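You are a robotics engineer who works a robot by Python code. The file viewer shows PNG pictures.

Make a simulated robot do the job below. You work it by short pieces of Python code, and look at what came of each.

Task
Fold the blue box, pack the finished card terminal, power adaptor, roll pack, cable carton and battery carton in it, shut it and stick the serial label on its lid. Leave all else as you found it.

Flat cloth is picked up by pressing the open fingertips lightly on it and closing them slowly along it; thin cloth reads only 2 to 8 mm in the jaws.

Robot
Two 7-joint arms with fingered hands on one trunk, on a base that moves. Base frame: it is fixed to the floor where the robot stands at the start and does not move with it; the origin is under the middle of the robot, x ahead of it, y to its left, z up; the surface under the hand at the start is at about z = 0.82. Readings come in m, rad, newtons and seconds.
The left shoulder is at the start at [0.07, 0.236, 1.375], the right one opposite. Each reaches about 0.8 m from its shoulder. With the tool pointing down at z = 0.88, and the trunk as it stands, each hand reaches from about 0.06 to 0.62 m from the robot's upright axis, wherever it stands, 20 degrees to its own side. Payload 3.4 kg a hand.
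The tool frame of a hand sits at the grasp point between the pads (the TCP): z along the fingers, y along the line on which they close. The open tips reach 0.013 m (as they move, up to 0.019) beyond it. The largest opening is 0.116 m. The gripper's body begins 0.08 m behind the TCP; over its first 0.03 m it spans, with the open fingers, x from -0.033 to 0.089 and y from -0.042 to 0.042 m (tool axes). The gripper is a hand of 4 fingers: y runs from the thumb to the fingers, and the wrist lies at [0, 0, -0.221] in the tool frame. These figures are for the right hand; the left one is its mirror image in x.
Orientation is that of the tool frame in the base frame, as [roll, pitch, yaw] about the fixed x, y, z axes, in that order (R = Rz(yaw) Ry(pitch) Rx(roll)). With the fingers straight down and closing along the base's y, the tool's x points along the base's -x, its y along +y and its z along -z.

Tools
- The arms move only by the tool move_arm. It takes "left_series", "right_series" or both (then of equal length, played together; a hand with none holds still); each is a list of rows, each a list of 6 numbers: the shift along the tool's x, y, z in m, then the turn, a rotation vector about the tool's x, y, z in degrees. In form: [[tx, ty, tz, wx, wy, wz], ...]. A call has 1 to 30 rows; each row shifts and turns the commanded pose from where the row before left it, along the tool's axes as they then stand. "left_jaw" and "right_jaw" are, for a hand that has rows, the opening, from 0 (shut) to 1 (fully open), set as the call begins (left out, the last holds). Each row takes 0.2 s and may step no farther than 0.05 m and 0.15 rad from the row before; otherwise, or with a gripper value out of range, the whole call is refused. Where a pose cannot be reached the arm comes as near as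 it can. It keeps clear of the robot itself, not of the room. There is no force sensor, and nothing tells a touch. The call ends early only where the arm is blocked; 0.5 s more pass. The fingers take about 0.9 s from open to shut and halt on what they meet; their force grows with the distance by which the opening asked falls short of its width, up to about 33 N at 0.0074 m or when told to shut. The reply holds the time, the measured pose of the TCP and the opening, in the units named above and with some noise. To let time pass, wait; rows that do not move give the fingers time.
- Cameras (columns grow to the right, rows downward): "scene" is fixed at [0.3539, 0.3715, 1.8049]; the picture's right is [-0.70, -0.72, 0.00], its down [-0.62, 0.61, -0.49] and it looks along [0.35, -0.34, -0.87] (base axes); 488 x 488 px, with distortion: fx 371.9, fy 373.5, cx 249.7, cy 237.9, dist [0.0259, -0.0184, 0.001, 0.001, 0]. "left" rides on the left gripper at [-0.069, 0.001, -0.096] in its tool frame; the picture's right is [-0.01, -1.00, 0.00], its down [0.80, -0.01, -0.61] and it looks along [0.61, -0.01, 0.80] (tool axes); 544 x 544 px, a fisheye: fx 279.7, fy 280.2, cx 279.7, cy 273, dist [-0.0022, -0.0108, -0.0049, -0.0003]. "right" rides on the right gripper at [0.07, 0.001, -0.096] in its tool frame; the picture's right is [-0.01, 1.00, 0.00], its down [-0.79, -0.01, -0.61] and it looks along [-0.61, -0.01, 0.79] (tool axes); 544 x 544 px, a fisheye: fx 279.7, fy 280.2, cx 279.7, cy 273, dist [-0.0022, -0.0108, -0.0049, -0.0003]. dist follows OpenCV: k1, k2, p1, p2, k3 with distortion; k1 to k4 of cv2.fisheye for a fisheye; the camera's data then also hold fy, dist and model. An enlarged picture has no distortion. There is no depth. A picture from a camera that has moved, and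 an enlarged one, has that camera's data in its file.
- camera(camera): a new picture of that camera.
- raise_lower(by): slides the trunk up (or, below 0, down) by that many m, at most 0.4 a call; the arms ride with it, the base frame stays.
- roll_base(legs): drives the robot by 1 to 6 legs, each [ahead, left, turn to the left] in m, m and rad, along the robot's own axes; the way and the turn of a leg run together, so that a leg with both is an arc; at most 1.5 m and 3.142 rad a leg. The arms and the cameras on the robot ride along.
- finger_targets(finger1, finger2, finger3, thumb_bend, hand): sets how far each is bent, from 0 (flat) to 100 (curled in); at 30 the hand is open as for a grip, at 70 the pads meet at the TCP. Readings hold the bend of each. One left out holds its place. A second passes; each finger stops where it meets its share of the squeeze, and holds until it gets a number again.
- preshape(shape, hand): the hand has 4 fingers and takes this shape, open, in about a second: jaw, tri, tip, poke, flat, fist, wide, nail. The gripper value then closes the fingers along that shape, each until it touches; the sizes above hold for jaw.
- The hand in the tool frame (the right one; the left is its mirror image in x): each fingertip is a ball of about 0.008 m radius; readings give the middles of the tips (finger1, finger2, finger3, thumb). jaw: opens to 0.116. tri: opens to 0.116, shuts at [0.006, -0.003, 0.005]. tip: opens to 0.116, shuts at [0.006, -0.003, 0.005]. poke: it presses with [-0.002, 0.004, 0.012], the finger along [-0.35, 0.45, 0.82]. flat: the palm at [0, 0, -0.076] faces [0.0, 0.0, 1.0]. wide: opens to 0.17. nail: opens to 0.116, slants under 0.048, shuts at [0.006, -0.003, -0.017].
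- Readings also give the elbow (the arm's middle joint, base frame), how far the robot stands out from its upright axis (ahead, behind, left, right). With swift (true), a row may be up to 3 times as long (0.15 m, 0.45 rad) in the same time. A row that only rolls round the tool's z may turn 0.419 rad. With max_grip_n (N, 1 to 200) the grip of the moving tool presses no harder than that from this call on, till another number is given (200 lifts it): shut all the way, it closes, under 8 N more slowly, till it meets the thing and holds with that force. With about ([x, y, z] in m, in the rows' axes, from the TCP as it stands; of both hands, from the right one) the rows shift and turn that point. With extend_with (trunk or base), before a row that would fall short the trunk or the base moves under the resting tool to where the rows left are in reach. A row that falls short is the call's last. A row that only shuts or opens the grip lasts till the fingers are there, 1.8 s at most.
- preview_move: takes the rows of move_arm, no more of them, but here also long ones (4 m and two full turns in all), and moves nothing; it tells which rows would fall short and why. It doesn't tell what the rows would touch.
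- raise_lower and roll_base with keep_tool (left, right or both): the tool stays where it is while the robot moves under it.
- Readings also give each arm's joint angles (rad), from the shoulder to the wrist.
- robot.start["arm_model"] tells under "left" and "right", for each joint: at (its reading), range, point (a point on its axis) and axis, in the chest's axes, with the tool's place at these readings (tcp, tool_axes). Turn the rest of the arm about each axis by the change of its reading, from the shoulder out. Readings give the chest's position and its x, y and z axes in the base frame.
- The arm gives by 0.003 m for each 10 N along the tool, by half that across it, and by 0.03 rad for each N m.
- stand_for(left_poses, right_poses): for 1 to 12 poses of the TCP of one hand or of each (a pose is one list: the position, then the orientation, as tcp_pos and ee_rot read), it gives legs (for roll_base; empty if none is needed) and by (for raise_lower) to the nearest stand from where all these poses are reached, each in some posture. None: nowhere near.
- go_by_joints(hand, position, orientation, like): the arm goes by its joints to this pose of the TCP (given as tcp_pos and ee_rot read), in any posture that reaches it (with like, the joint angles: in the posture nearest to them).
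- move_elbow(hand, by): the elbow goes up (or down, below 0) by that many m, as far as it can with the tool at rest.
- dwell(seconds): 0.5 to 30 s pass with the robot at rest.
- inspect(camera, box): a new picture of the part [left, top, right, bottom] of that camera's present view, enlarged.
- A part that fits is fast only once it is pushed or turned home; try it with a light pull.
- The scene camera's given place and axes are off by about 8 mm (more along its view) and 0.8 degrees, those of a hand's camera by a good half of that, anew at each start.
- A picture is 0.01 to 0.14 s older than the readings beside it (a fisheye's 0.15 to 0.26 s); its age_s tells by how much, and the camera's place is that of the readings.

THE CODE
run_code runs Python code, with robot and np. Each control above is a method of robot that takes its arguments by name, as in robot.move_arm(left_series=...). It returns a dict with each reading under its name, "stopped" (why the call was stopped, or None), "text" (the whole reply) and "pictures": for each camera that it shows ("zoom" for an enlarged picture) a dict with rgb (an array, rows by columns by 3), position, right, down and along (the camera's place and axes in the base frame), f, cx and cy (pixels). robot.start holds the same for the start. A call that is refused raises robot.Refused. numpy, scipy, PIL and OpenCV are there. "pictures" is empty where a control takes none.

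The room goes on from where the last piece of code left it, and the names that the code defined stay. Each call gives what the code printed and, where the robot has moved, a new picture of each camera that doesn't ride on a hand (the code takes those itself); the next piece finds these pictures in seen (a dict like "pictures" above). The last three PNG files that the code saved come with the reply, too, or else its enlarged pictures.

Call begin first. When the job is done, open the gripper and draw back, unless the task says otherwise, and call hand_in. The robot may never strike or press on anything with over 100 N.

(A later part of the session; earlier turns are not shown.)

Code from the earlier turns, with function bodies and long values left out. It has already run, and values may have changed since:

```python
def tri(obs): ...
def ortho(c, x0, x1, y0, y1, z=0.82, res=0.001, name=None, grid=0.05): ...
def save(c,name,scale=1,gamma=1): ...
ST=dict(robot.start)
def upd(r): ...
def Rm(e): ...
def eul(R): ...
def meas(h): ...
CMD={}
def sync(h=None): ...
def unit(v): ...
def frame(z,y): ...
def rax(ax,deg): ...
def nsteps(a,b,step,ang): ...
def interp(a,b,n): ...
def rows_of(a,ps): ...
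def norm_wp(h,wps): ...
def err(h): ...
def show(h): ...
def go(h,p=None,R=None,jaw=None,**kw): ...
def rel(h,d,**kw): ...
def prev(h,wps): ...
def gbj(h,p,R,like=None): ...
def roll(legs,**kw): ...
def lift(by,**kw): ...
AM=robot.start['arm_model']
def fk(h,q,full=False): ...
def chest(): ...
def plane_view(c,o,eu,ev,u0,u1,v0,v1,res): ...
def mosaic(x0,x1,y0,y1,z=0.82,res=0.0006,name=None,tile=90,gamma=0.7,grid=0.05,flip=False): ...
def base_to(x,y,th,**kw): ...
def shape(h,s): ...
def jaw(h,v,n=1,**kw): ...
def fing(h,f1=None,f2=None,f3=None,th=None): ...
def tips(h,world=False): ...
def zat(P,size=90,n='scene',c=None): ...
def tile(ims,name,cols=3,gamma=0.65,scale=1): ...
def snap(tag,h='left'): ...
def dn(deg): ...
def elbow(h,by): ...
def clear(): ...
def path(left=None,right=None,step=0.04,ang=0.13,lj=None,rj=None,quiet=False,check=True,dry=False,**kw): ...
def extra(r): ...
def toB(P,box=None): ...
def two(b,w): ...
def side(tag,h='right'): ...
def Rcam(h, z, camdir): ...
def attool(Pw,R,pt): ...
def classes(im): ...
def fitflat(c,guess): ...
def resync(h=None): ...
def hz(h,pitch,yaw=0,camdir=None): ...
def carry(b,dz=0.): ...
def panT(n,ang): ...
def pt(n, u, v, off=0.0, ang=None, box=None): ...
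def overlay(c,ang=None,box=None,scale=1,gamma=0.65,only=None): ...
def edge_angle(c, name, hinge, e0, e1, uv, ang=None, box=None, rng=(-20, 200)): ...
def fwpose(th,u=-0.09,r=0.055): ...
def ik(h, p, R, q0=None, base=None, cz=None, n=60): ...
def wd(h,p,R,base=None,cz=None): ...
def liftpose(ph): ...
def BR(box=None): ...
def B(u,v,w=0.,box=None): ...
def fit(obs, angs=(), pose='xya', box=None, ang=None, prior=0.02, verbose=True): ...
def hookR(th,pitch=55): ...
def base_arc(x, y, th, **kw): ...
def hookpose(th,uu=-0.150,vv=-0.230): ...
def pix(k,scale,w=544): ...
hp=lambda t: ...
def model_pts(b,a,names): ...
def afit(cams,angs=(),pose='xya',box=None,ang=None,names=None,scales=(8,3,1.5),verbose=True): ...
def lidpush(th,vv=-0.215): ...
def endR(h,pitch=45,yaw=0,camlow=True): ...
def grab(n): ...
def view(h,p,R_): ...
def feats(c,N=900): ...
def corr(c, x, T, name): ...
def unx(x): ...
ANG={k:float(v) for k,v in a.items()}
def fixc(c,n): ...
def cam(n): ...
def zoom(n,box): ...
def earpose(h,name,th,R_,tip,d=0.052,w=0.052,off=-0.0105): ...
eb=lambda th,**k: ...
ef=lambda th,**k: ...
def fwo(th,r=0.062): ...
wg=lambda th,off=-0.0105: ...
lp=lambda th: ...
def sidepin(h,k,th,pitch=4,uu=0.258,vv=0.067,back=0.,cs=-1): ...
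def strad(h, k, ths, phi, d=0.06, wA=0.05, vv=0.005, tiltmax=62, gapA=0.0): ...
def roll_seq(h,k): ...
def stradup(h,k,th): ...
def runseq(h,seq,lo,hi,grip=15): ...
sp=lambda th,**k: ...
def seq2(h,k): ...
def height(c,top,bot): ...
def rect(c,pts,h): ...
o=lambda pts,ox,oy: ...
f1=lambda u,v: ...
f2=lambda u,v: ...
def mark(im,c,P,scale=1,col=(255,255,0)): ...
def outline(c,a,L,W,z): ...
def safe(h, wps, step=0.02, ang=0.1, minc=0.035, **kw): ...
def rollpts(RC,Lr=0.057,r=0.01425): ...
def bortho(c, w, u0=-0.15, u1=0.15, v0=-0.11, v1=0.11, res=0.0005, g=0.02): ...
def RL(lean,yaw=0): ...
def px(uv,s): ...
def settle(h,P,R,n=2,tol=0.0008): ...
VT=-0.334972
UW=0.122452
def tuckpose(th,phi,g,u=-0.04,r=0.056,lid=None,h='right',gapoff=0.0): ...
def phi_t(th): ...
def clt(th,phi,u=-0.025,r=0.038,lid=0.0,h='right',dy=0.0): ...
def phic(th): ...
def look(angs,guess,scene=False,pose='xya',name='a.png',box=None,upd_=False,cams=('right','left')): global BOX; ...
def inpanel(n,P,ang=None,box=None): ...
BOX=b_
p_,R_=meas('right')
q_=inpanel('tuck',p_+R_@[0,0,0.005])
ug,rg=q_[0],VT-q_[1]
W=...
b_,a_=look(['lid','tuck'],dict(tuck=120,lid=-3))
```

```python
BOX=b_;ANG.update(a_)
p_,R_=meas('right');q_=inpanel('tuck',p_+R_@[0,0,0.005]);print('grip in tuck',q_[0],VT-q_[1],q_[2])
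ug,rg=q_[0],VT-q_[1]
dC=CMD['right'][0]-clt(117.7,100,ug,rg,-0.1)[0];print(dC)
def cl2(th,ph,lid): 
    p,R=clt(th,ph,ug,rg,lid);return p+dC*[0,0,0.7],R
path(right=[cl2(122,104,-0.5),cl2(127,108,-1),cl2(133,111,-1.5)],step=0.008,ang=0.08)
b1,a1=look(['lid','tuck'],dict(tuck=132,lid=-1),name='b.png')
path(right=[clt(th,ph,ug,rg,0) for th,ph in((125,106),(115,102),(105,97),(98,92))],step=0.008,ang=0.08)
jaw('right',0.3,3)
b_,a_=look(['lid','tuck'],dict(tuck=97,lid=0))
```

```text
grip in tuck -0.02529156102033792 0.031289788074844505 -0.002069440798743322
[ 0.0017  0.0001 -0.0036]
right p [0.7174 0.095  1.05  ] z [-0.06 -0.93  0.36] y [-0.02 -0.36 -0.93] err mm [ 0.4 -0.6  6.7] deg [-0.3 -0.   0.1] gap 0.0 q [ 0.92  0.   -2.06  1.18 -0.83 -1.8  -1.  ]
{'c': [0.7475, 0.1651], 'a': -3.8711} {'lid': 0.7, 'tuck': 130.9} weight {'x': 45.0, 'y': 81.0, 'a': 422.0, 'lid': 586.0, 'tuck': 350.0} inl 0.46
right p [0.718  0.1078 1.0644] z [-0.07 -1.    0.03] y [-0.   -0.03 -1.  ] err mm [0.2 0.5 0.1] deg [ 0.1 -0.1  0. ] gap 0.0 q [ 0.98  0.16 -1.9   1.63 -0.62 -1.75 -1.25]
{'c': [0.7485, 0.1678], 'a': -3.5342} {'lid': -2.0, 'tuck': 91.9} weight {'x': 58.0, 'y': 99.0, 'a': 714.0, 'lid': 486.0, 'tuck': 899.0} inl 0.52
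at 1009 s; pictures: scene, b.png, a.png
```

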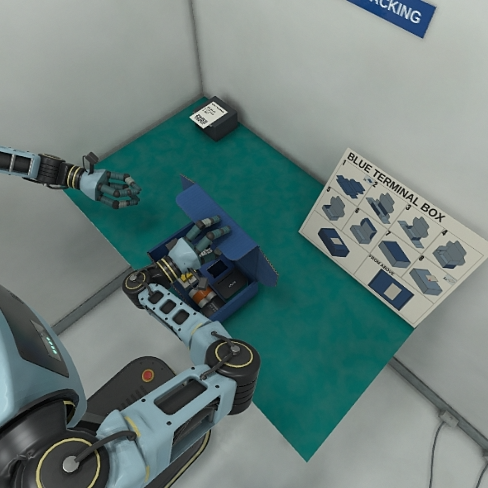

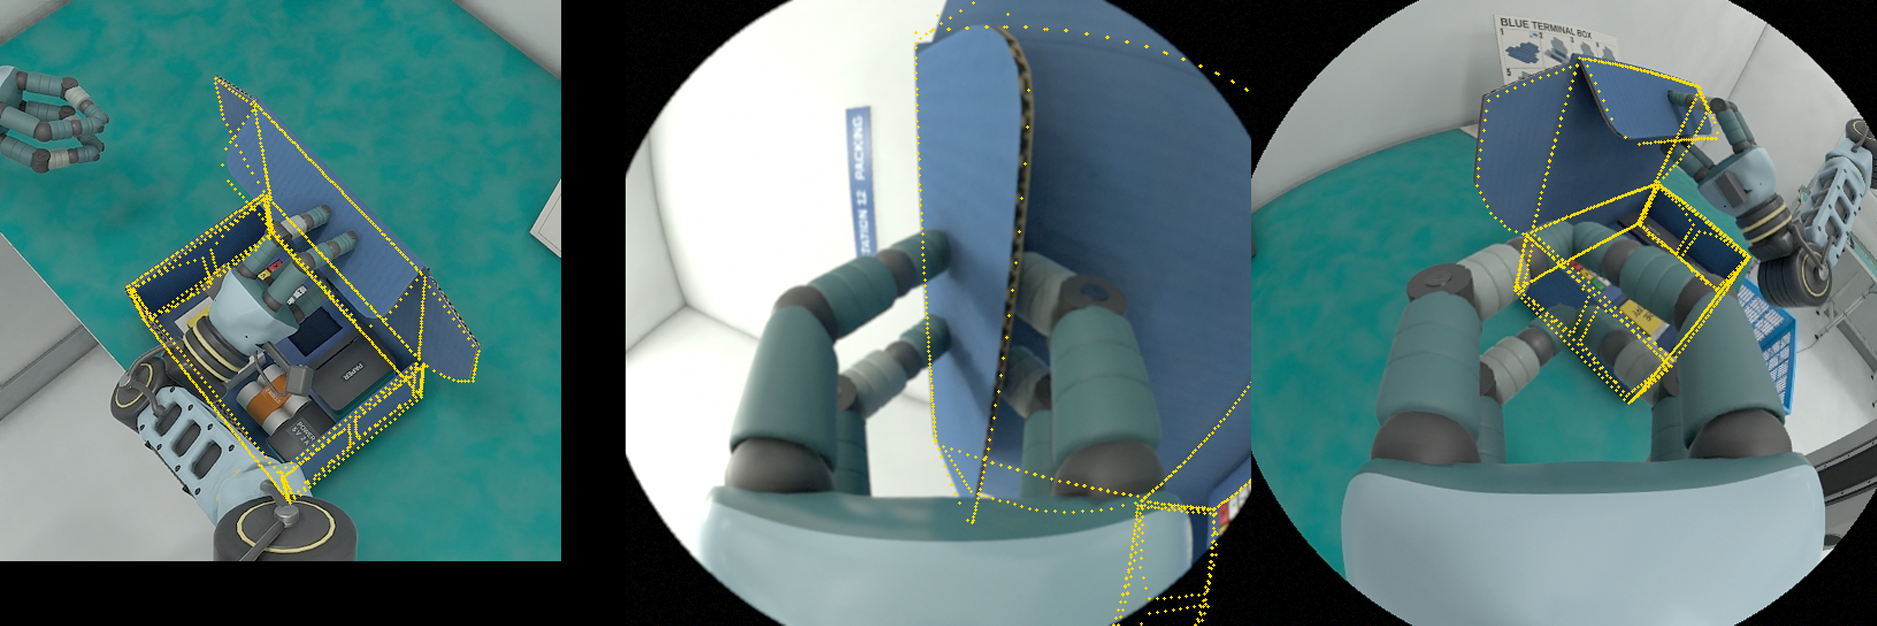

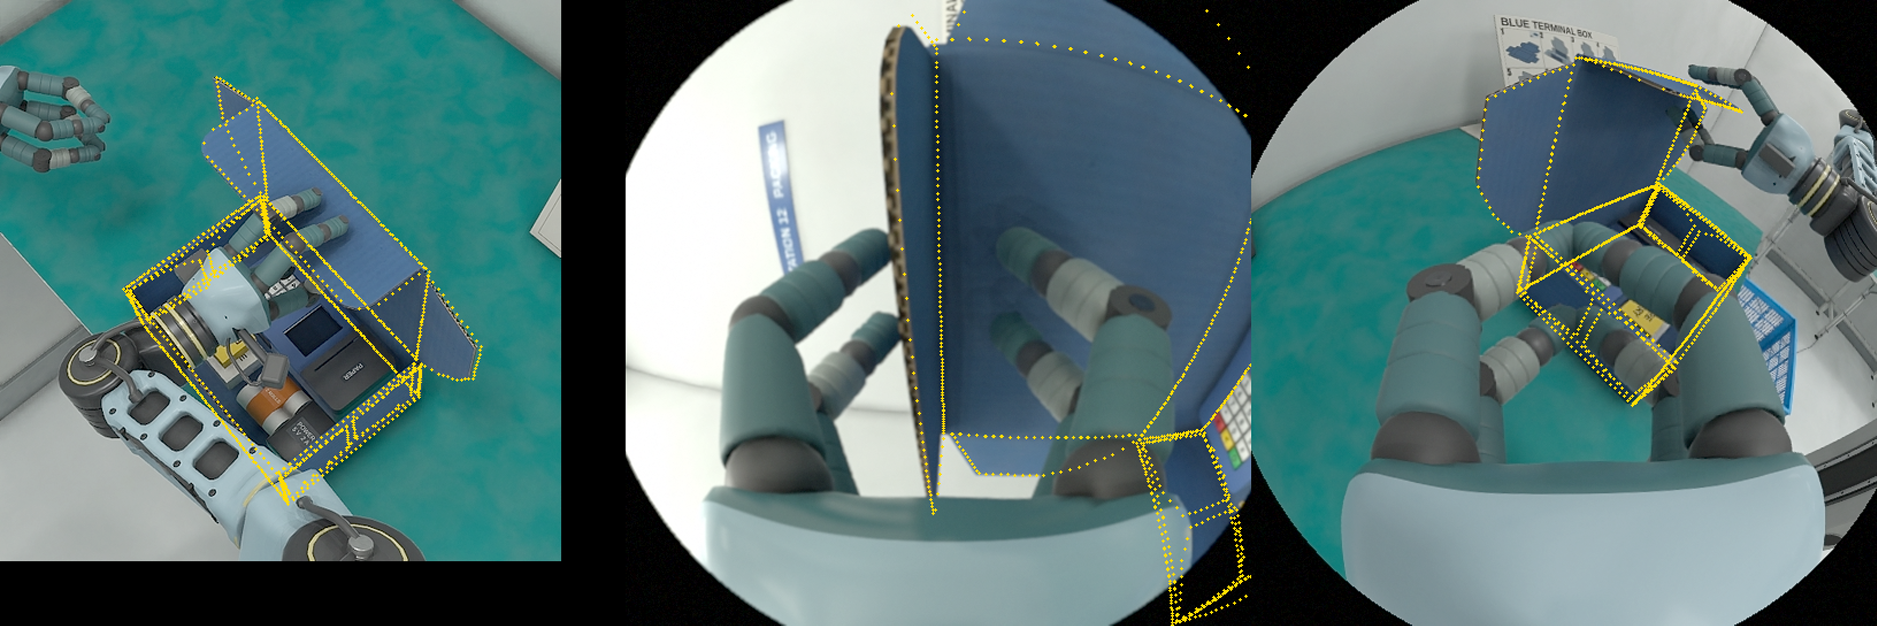

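```python
BOX=b_;ANG.update(a_)
def wingR(h,phi,pitch=8):
    s=1 if h=='left' else -1
    z=-np.array([s*np.cos(np.radians(phi)),np.sin(np.radians(phi)),0])*np.cos(np.radians(pitch))+[0,0,-np.sin(np.radians(pitch))]
    return BR()@Rcam(h,z,[0,0,1])
def clw(h,th,phi,r=0.036,vf=-0.271,pitch=8,lid=None):
    s=1 if h=='left' else -1;n='wingp' if s>0 else 'wingm'
    an=dict(ANG);an[n]=th
    if lid is not None: an['lid']=lid
    R=wingR(h,phi,pitch)
    return attool(pt(n,s*(UW+r),vf,-0.001,an),R,[0,0,0.005]),R
def pushw(h,th,phi,g=0.046,r=0.058,vf=-0.271,pitch=8,gapoff=0.):
    s=1 if h=='left' else -1;n='wingp' if s>0 else 'wingm'
    an=dict(ANG);an[n]=th;R=wingR(h,phi,pitch)
    outer=BR()@np.array([s*np.sin(np.radians(phi)),-np.cos(np.radians(phi)),0]);sy=np.sign(R[:,1]@outer)
    return attool(pt(n,s*(UW+r),vf,-0.010-gapoff,an),R,[0,sy*(g/2+0.008),0.005]),R
rng=np.random.default_rng(1)
def families(h,poses,base=None,cz=None,N=40,xmax=1.25):
    out=[];lim=np.array(AM[h]['range'])
    for k in range(N):
        q=lim[:,0]+(lim[:,1]-lim[:,0])*rng.uniform(0.15,0.85,7);ok=True;Q=[];E=[]
        for p,R in poses:
            q,e,el=ik(h,p,R,q,base,cz)
            if e>1e-3: ok=False;break
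            Q.append(q);E.append(el)
        if ok:
            Q=np.array(Q);m=np.minimum(Q-lim[:,0],lim[:,1]-Q).min();E=np.array(E)
            if E[:,0].max()<xmax: out.append((m,Q,E))
    out.sort(key=lambda t:-t[0])
    return out
PS=[clw('left',0,15)]+[clw('left',t,t+30) for t in (0,15,30,45,65)]+[pushw('left',t,60) for t in (60,90,135)]
for cz in (1.33,1.28):
    print(cz,[wd('left',*p,cz=cz) for p in PS])
    for m,Q,E in families('left',PS,cz=cz)[:4]: print(round(m,2),np.round(Q[0],2),np.round(Q[5],2),np.round(E[0],2),np.round(E[:,0].max(),2),np.abs(Q[:,5]).min().round(2))
```

```text
1.33 [0.565, 0.516, 0.463, 0.418, 0.387, 0.378, 0.384, 0.371, 0.374]
0.48 [ 0.64  0.46 -0.32  0.65  2.02 -1.53 -0.29] [-0.12  0.54 -0.62  1.92  2.06  0.72 -0.05] [1.05 0.38 1.15] 1.1 0.11
0.37 [ 1.19  0.62 -2.2   0.65  0.53  1.39  2.41] [ 0.66  0.87 -1.57  1.92  2.32  1.23  0.37] [1.08 0.34 1.23] 1.18 0.57
0.27 [ 1.22  0.6  -2.29  0.65  0.61  1.41  2.39] [ 0.77  0.86 -1.69  1.92  2.36  1.27  0.42] [1.07 0.33 1.23] 1.18 0.61
0.25 [ 0.78  0.63 -0.97  0.65 -0.52  1.39  2.72] [-0.37 -0.14 -0.1   1.92 -0.64 -0.15  2.05] [1.08 0.37 1.17] 1.14 0.02
1.28 [0.54, 0.489, 0.433, 0.384, 0.351, 0.341, 0.347, 0.333, 0.337]
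0.39 [ 0.57  0.58 -0.36  0.94  2.12 -1.44 -0.12] [ 0.09  0.77 -0.83  2.09  2.29  0.96 -0.06] [1.08 0.4  1.1 ] 1.17 0.14
0.39 [ 0.59  0.61 -0.44  0.94  2.2  -1.41 -0.14] [ 0.08  0.76 -0.81  2.09  2.28  0.95 -0.07] [1.08 0.4  1.1 ] 1.16 0.12
0.39 [ 1.36  0.78 -2.18  0.94  0.43  1.27  2.46] [ 0.8   0.94 -1.62  2.09  2.44  1.28  0.3 ] [1.11 0.35 1.22] 1.19 0.47
0.2 [ 0.84  0.81 -1.11  0.94 -0.37  1.26  2.81] [-0.37 -0.08 -0.16  2.09 -0.52 -0.33  1.96] [1.12 0.39 1.15] 1.17 0.02
at 1009 s; pictures: none, as the robot has not moved
```

```python
p_,R_=CMD['right']
go('right',p_-0.06*R_[:,2],R_,step=0.02)
lift(-0.04,keep_tool='both');resync()
def holdt(h,u,yaw,r=0.040,pitch=8):
    R=BR()@hz(h,pitch,yaw)
    return attool(pt('tuck',u,VT-r,-0.001),R,[0,0,0.005]),R
ph_,Rh=holdt('right',-0.04,22,pitch=3)
go('right',ph_-0.065*Rh[:,2],Rh,step=0.02)
b_,a_=look(['lid','tuck','wingp','wingm'],{},scene=False)
PS=[clw('left',0,22)]+[clw('left',t,t+30) for t in (0,15,30,45,65)]+[pushw('left',t,60) for t in (60,90,135)]
p0,R0=PS[0]
path(left=[(p0-0.06*R0[:,2],R0)]+PS,dry=True)
```

```text
right p [0.7207 0.1668 1.0616] z [-0.07 -1.    0.04] y [-0.   -0.04 -1.  ] err mm [-1.1 -0.3 -0.6] deg [-0.1 -0.1  0.1] gap 0.0345 q [ 0.86  0.17 -1.9   1.74 -0.76 -1.86 -1.33]
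chest [0.7023, 0.6152, 1.2929] None [-0.797, 0.143]
right p [0.6837 0.1765 1.0731] z [ 0.32 -0.95 -0.06] y [-0.02  0.06 -1.  ] err mm [1.  1.4 0.5] deg [ 0.3 -0.1 -0. ] gap 0.0345 q [ 1.04  0.65 -1.93  2.26 -0.74 -1.44 -1.37]
{'c': [0.7475, 0.1673], 'a': -3.2108} {'lid': -2.5, 'tuck': 92.1, 'wingp': -2.3, 'wingm': 3.6} weight {'x': 60.0, 'y': 139.0, 'a': 678.0, 'lid': 385.0, 'tuck': 173.0, 'wingp': 14.0, 'wingm': 49.0} inl 0.44
in reach
at 1014 s; pictures: scene, a.png
```

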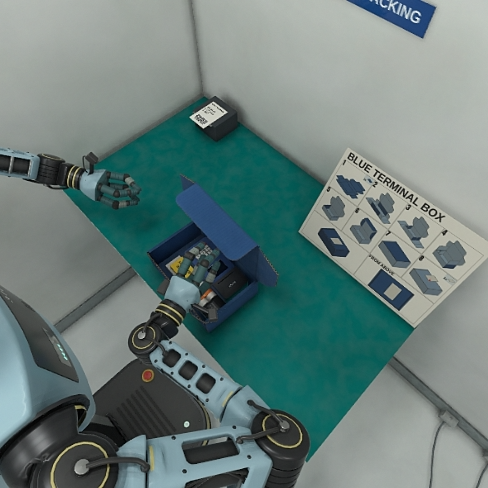

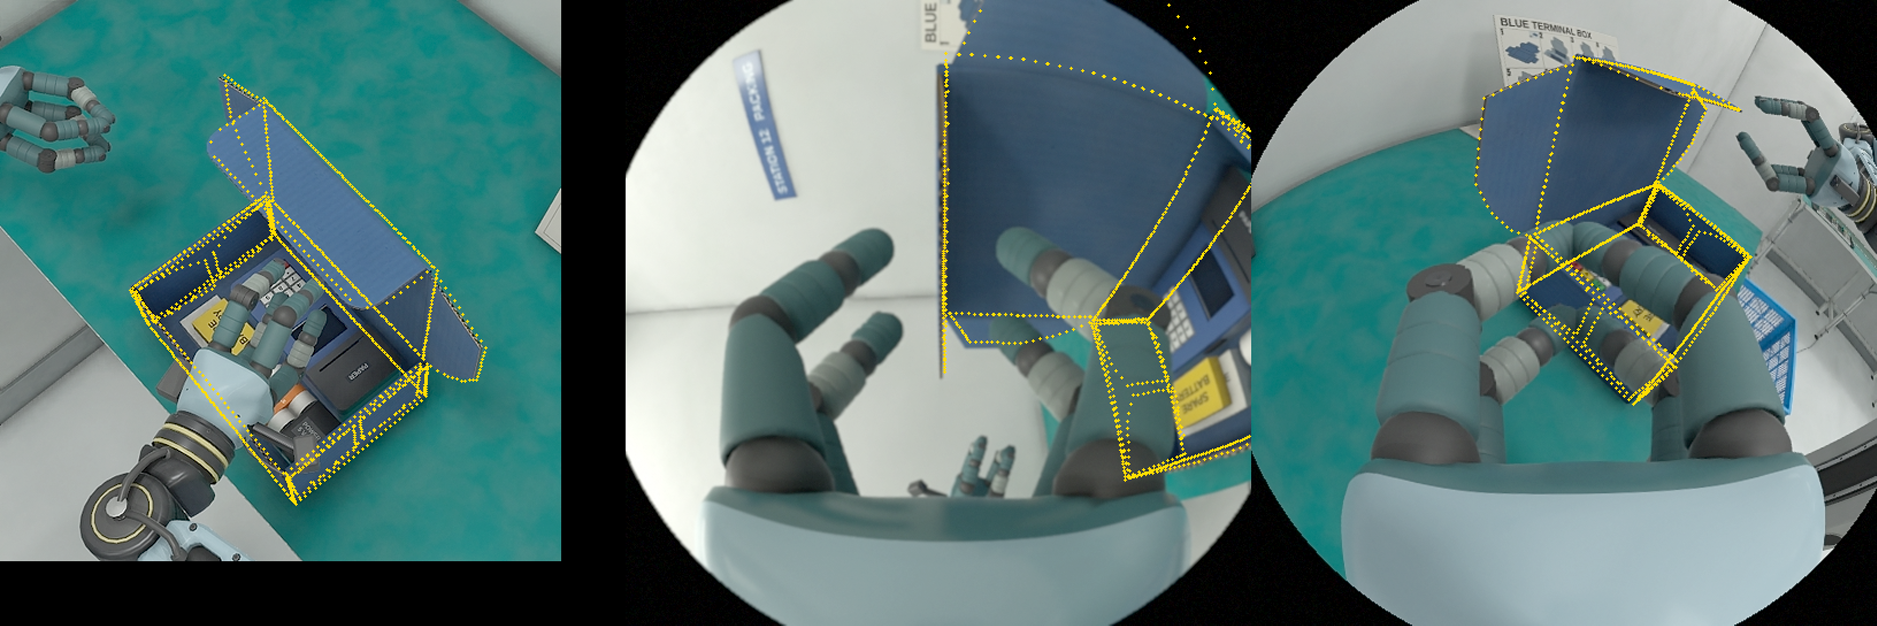

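```python
BOX=b_;ANG.update(lid=-2.5,tuck=92,wingp=0,wingm=0)
ph_,Rh=holdt('right',-0.04,22,pitch=3);ph_=ph_+[0,0,0.0008]
go('right',ph_,Rh,step=0.015)
jaw('right',0.0,1,max_grip_n=200);jaw('right',0.0,1)
p0,R0=clw('left',0,20)
go('left',p0-0.075*R0[:,2],R0,jaw=0.35,step=0.025)
print(ST['left_elbow'],clear())
b_,a_=look(['lid','tuck','wingp'],{})
```

```text
right p [0.7045 0.1128 1.0704] z [ 0.32 -0.95 -0.06] y [-0.02  0.05 -1.  ] err mm [2.1 1.5 0.2] deg [ 0.2 -0.1 -0.1] gap 0.0345 q [ 1.08  0.57 -1.84  2.05 -0.64 -1.28 -1.33]
left p [0.9814 0.0825 1.0142] z [-0.95 -0.28 -0.13] y [ 0.28 -0.96  0.  ] err mm [ 5.3 -1.  -0.5] deg [-0.3  0.4 -0.3] gap 0.0405 q [ 1.3   0.98 -2.09  1.   -2.78 -1.3  -0.7 ]
[1.1478, 0.3877, 1.2332] 0.122
{'c': [0.7451, 0.1697], 'a': -3.7046} {'lid': -1.8, 'tuck': 92.2, 'wingp': 0.3} weight {'x': 42.0, 'y': 148.0, 'a': 974.0, 'lid': 1067.0, 'tuck': 328.0, 'wingp': 82.0} inl 0.40
at 1019 s; pictures: scene, a.png
```

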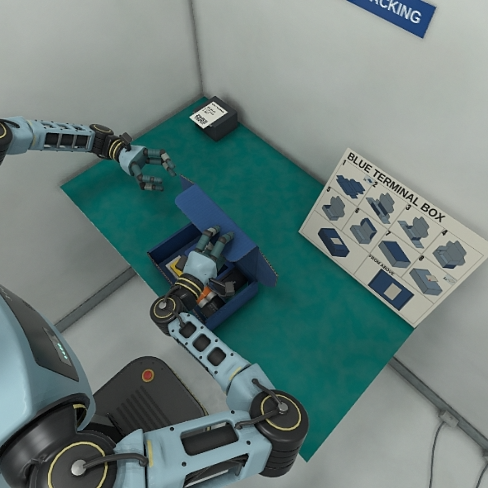

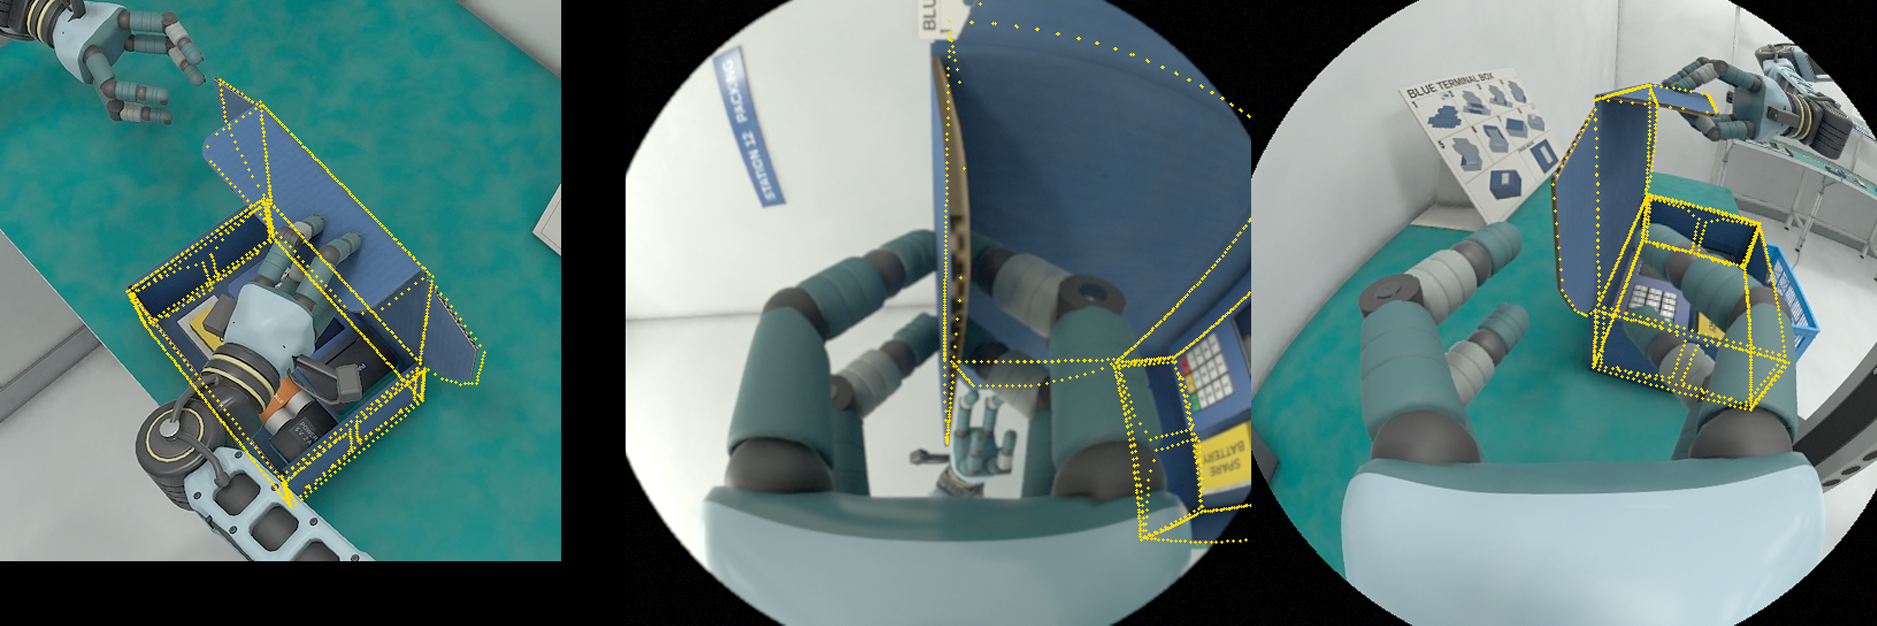

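```python
BOX=dict(c=np.array([0.7468,0.1685]),a=-3.5);ANG.update(lid=-2.0)
p0,R0=clw('left',0,20);eu=BR()[:,0];ev=BR()[:,1]
path(left=[(p0+0.05*eu+0.006*ev,R0),(p0+0.002*ev,R0)],step=0.012)
jaw('left',0.0,1,max_grip_n=30);jaw('left',0.0,1)
path(left=[clw('left',t,ph) for t,ph in ((4,26),(9,36),(15,44),(22,51),(29,58),(36,65))],step=0.01,ang=0.08)
show('right');print(ST['left_elbow'],clear())
b_,a_=look(['lid','tuck','wingp'],dict(wingp=33))
```

```text
left p [0.9048 0.0651 1.0043] z [-0.95 -0.28 -0.13] y [ 0.29 -0.96  0.  ] err mm [ 0.9 -0.2 -0.1] deg [-0.2  0.3  0.1] gap 0.0405 q [ 1.32  0.87 -2.11  1.1  -2.7  -1.12 -0.75]
left p [0.8944 0.0894 1.0058] z [-0.48 -0.87 -0.14] y [ 0.87 -0.49  0.01] err mm [-1.4  1.6 -0. ] deg [-0.1 -0.3 -0.6] gap 0.0004 q [ 0.82  1.2  -1.6   1.94 -1.33 -0.55 -2.25]
right p [0.7041 0.1116 1.0697] z [ 0.32 -0.95 -0.05] y [-0.01  0.05 -1.  ] err mm [ 1.7  0.3 -0.5] deg [ 0.1 -0.3 -0. ] gap 0.0057 q [ 1.1   0.57 -1.85  2.05 -0.64 -1.29 -1.31]
[1.1825, 0.4574, 1.2094] 0.113
{'c': [0.7446, 0.1632], 'a': -2.7667} {'lid': -1.0, 'tuck': 92.2, 'wingp': 35.6} weight {'x': 157.0, 'y': 83.0, 'a': 524.0, 'lid': 1334.0, 'tuck': 620.0, 'wingp': 138.0} inl 0.62
at 1027 s; pictures: scene, a.png
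```

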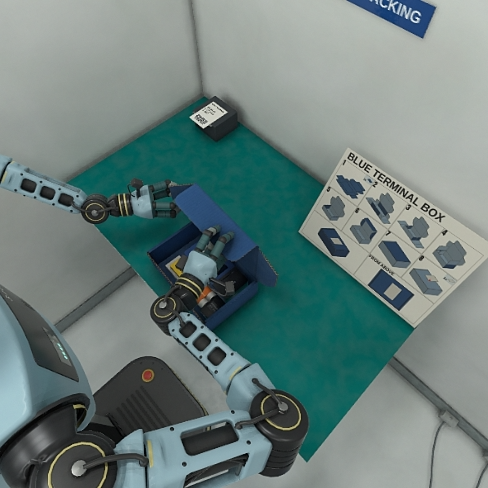

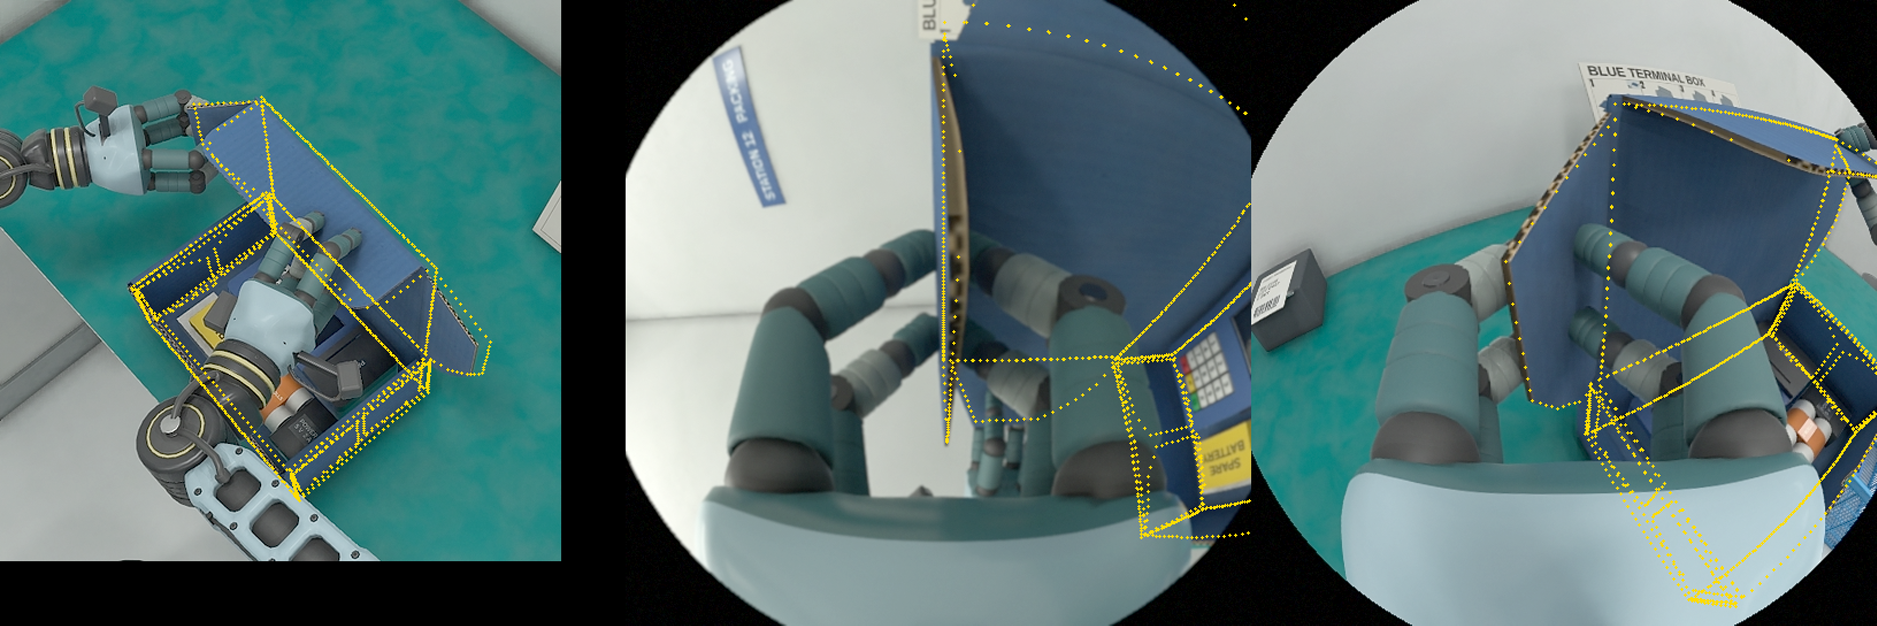

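```python
print(tips('right'),ST['right_bend'])
path(left=[clw('left',t,ph) for t,ph in ((43,72),(50,79),(57,86),(64,92),(70,95))],step=0.01,ang=0.08)
show('right');print(ST['left_elbow'],clear())
b1,a1=look(['lid','tuck','wingp'],dict(wingp=68),name='b.png')
path(left=[clw('left',t,ph) for t,ph in ((62,82),(54,68),(46,56))],step=0.01,ang=0.08)
jaw('left',0.4,4)
b_,a_=look(['lid','tuck','wingp'],dict(wingp=42))
```

```text
[[ 0.0192  0.0043  0.0032]
 [-0.019   0.0049  0.0016]
 [-0.0188 -0.0064  0.0027]
 [ 0.0192 -0.0081  0.003 ]] [72.0, 72.0, 71.0, 68.0]
left p [0.8779 0.1019 1.0072] z [ 0.01 -0.99 -0.14] y [1.   0.01 0.01] err mm [ 0.6 -0.1  0.5] deg [ 0.  -0.4 -0.7] gap 0.0003 q [ 0.7   0.92 -1.56  2.06 -0.76 -1.26 -2.86]
right p [0.7043 0.112  1.0697] z [ 0.33 -0.94 -0.05] y [-0.01  0.05 -1.  ] err mm [ 1.9  0.7 -0.5] deg [ 0.1 -0.3  0.2] gap 0.0053 q [ 1.1   0.57 -1.86  2.05 -0.64 -1.29 -1.31]
[1.1345, 0.4256, 1.1511] 0.161
{'c': [0.7421, 0.1656], 'a': 2.6813} {'lid': -4.8, 'tuck': 96.1, 'wingp': 67.1} weight {'x': 227.0, 'y': 45.0, 'a': 346.0, 'lid': 1014.0, 'tuck': 581.0, 'wingp': 173.0} inl 0.60
left p [0.8931 0.0923 1.0047] z [-0.61 -0.78 -0.14] y [ 0.79 -0.61 -0.  ] err mm [ 0.4 -0.  -1.5] deg [ 0.   0.3 -0.3] gap 0.0 q [ 0.85  1.22 -1.6   1.86 -1.76 -0.46 -1.83]
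{'c': [0.7479, 0.1681], 'a': -3.0797} {'lid': -1.3, 'tuck': 92.7, 'wingp': 41.7} weight {'x': 170.0, 'y': 126.0, 'a': 482.0, 'lid': 1106.0, 'tuck': 316.0, 'wingp': 214.0} inl 0.54
at 1034 s; pictures: scene, b.png, a.png
```

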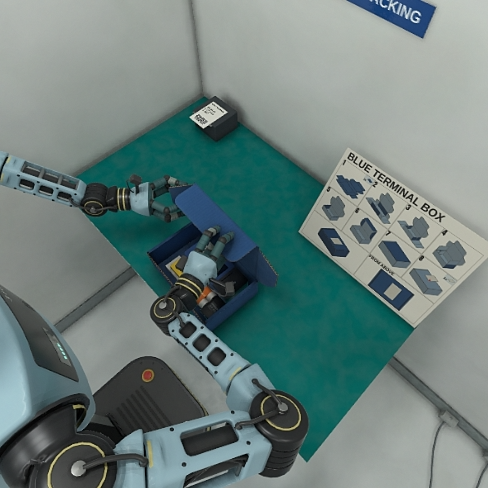

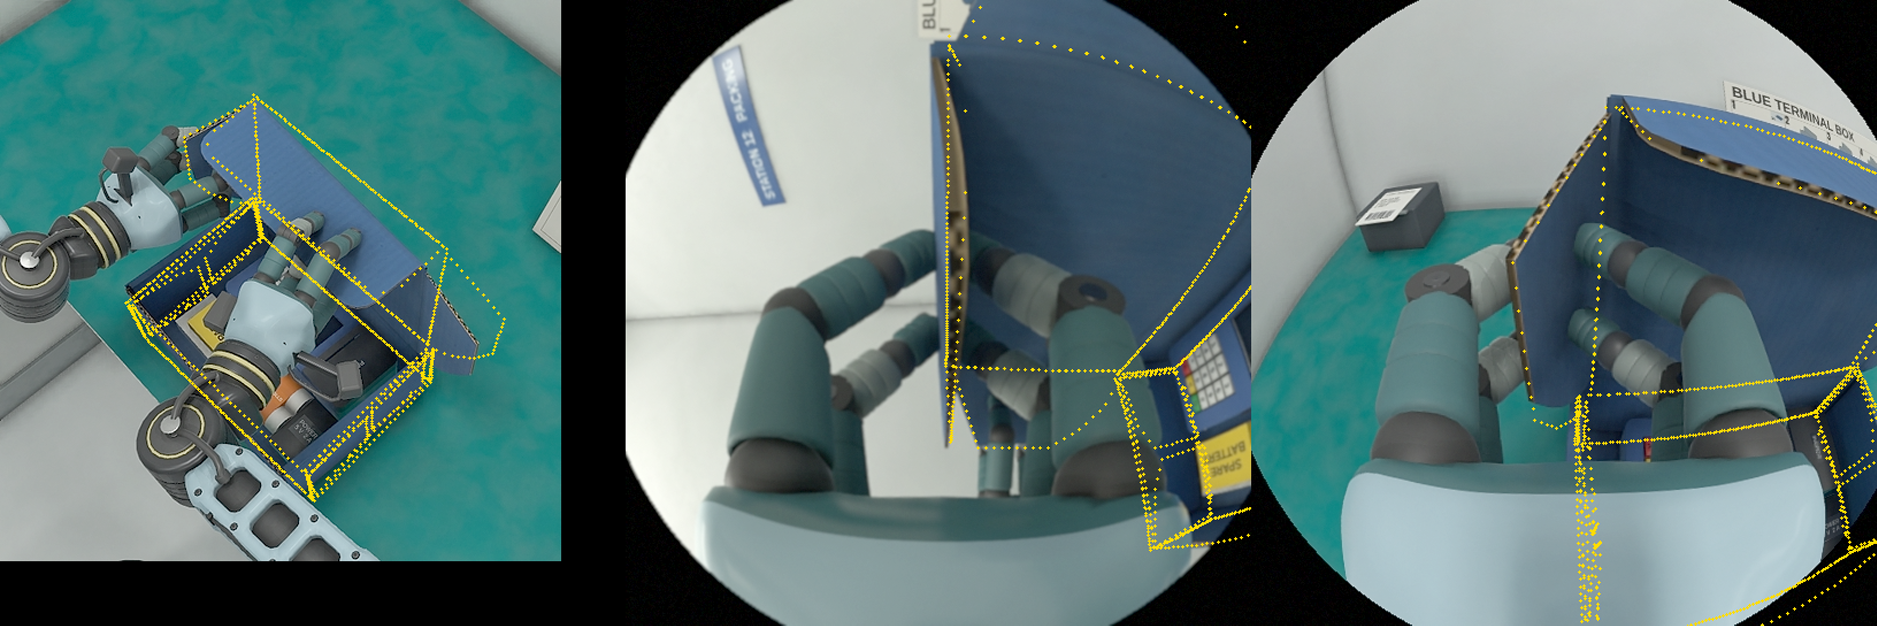

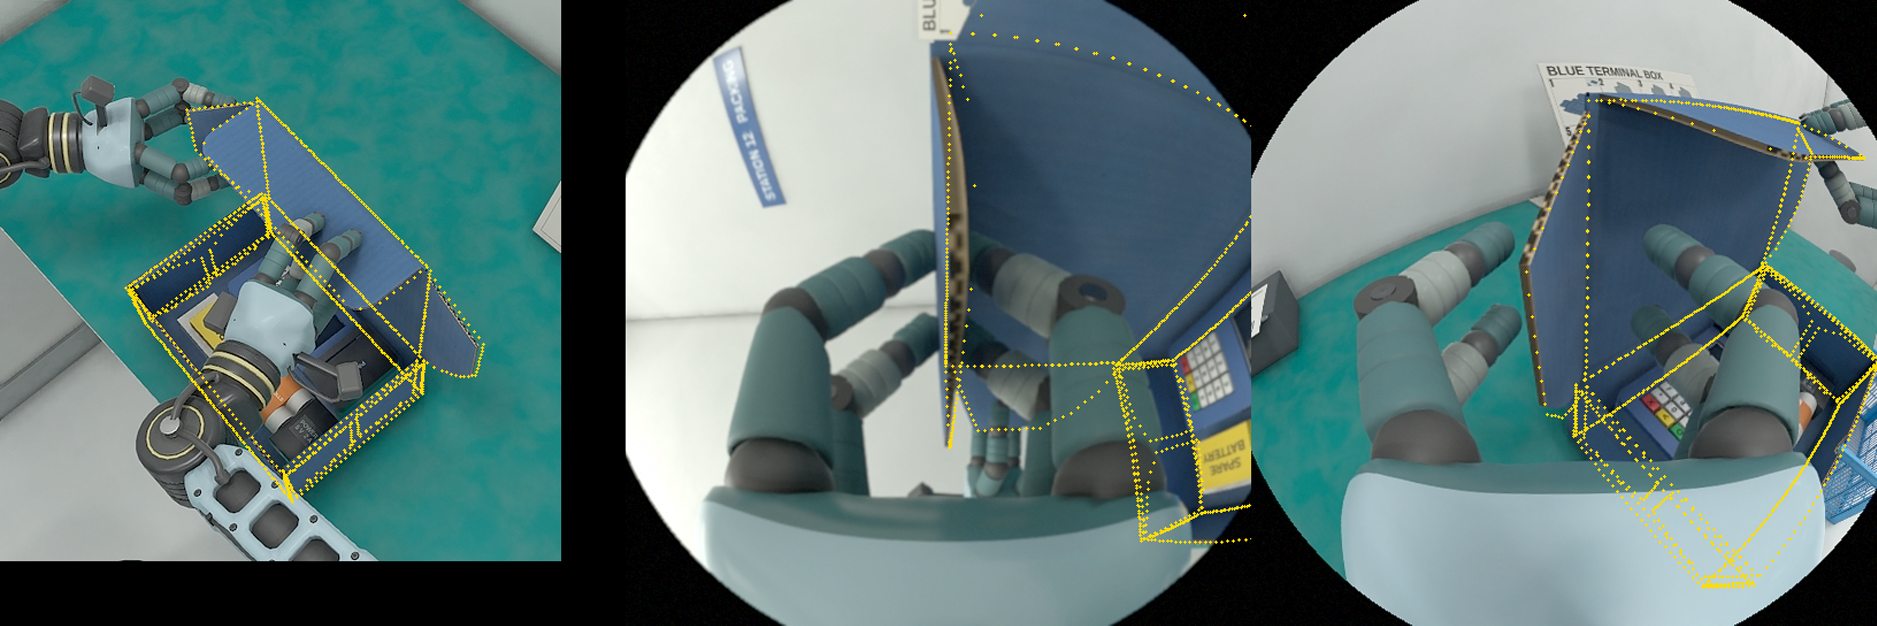

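```python
BOX=dict(c=np.array([0.7472,0.1683]),a=-3.4);ANG.update(lid=-1.6,wingp=42)
def phw(t): return float(np.interp(t,[40,135],[52,66]))
path(left=[pushw('left',42,phw(42),gapoff=0.006)]+[pushw('left',t,phw(t),vf=-0.275) for t in (45,55,65,75,85,95,105,112)],step=0.01,ang=0.08)
show('right');print(ST['left_elbow'],clear())
b_,a_=look(['lid','tuck','wingp'],dict(wingp=108),scene=True)
```

```text
left p [0.8303 0.1432 1.013 ] z [-0.51 -0.85 -0.14] y [ 0.86 -0.51 -0.  ] err mm [0.7 0.7 1. ] deg [-0.1  0.1  0. ] gap 0.0465 q [ 0.76  1.16 -1.63  2.14 -1.14 -0.68 -2.57]
right p [0.7025 0.1116 1.0703] z [ 0.32 -0.95 -0.06] y [-0.01  0.05 -1.  ] err mm [0.1 0.3 0.1] deg [ 0.3 -0.3 -0.1] gap 0.0053 q [ 1.1   0.57 -1.85  2.05 -0.64 -1.29 -1.32]
[1.1772, 0.458, 1.1946] 0.118
{'c': [0.7498, 0.1682], 'a': -3.7644} {'lid': -1.3, 'tuck': 93.7, 'wingp': 116.8} weight {'x': 199.0, 'y': 299.0, 'a': 987.0, 'lid': 1817.0, 'tuck': 514.0, 'wingp': 96.0} inl 0.54
at 1038 s; pictures: scene, a.png
```

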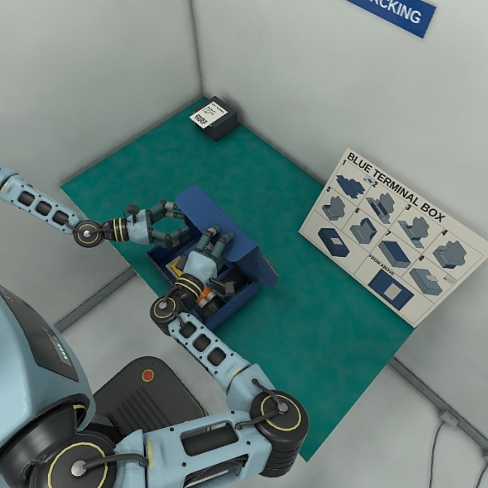

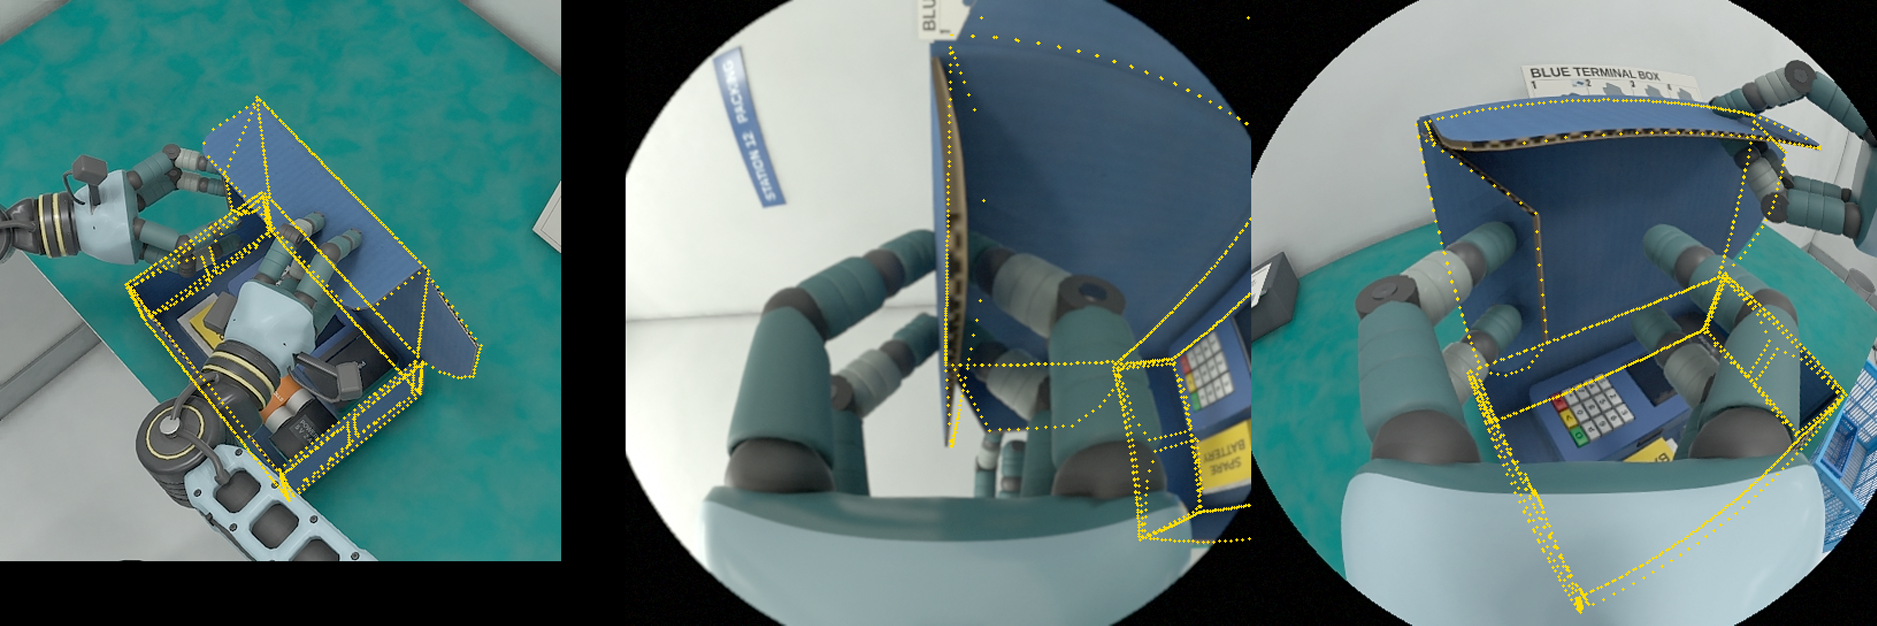

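```python
path(left=[pushw('left',t,phw(t),vf=-0.275) for t in (120,128)],step=0.008,ang=0.08)
b1,a1=look(['lid','tuck','wingp'],dict(wingp=130),scene=True,name='b.png')
path(left=[pushw('left',t,phw(t),vf=-0.275) for t in (120,110,100,90,80)],step=0.01,ang=0.08)
upd(robot.dwell(seconds=1.5))
b_,a_=look(['lid','tuck','wingp'],dict(wingp=93),scene=True)
```

```text
left p [0.8136 0.1378 1.0127] z [-0.47 -0.87 -0.13] y [ 0.88 -0.48 -0.01] err mm [0.3 1.3 1.1] deg [-0.2  0.5 -0. ] gap 0.0469 q [ 0.76  1.08 -1.63  2.13 -1.04 -0.75 -2.68]
{'c': [0.7476, 0.1684], 'a': -3.5088} {'lid': -1.2, 'tuck': 91.7, 'wingp': 129.2} weight {'x': 133.0, 'y': 264.0, 'a': 826.0, 'lid': 2037.0, 'tuck': 774.0, 'wingp': 36.0} inl 0.58
left p [0.864  0.1411 1.012 ] z [-0.58 -0.8  -0.14] y [ 0.81 -0.58 -0.  ] err mm [0.5 0.2 0.1] deg [-0.1  0.1 -0.2] gap 0.0472 q [ 0.77  1.27 -1.61  2.08 -1.44 -0.55 -2.24]
{'c': [0.7501, 0.1683], 'a': -3.7085} {'lid': -1.3, 'tuck': 92.3, 'wingp': 87.4} weight {'x': 243.0, 'y': 303.0, 'a': 887.0, 'lid': 1456.0, 'tuck': 401.0, 'wingp': 211.0} inl 0.55
at 1043 s; pictures: scene, b.png, a.png
```

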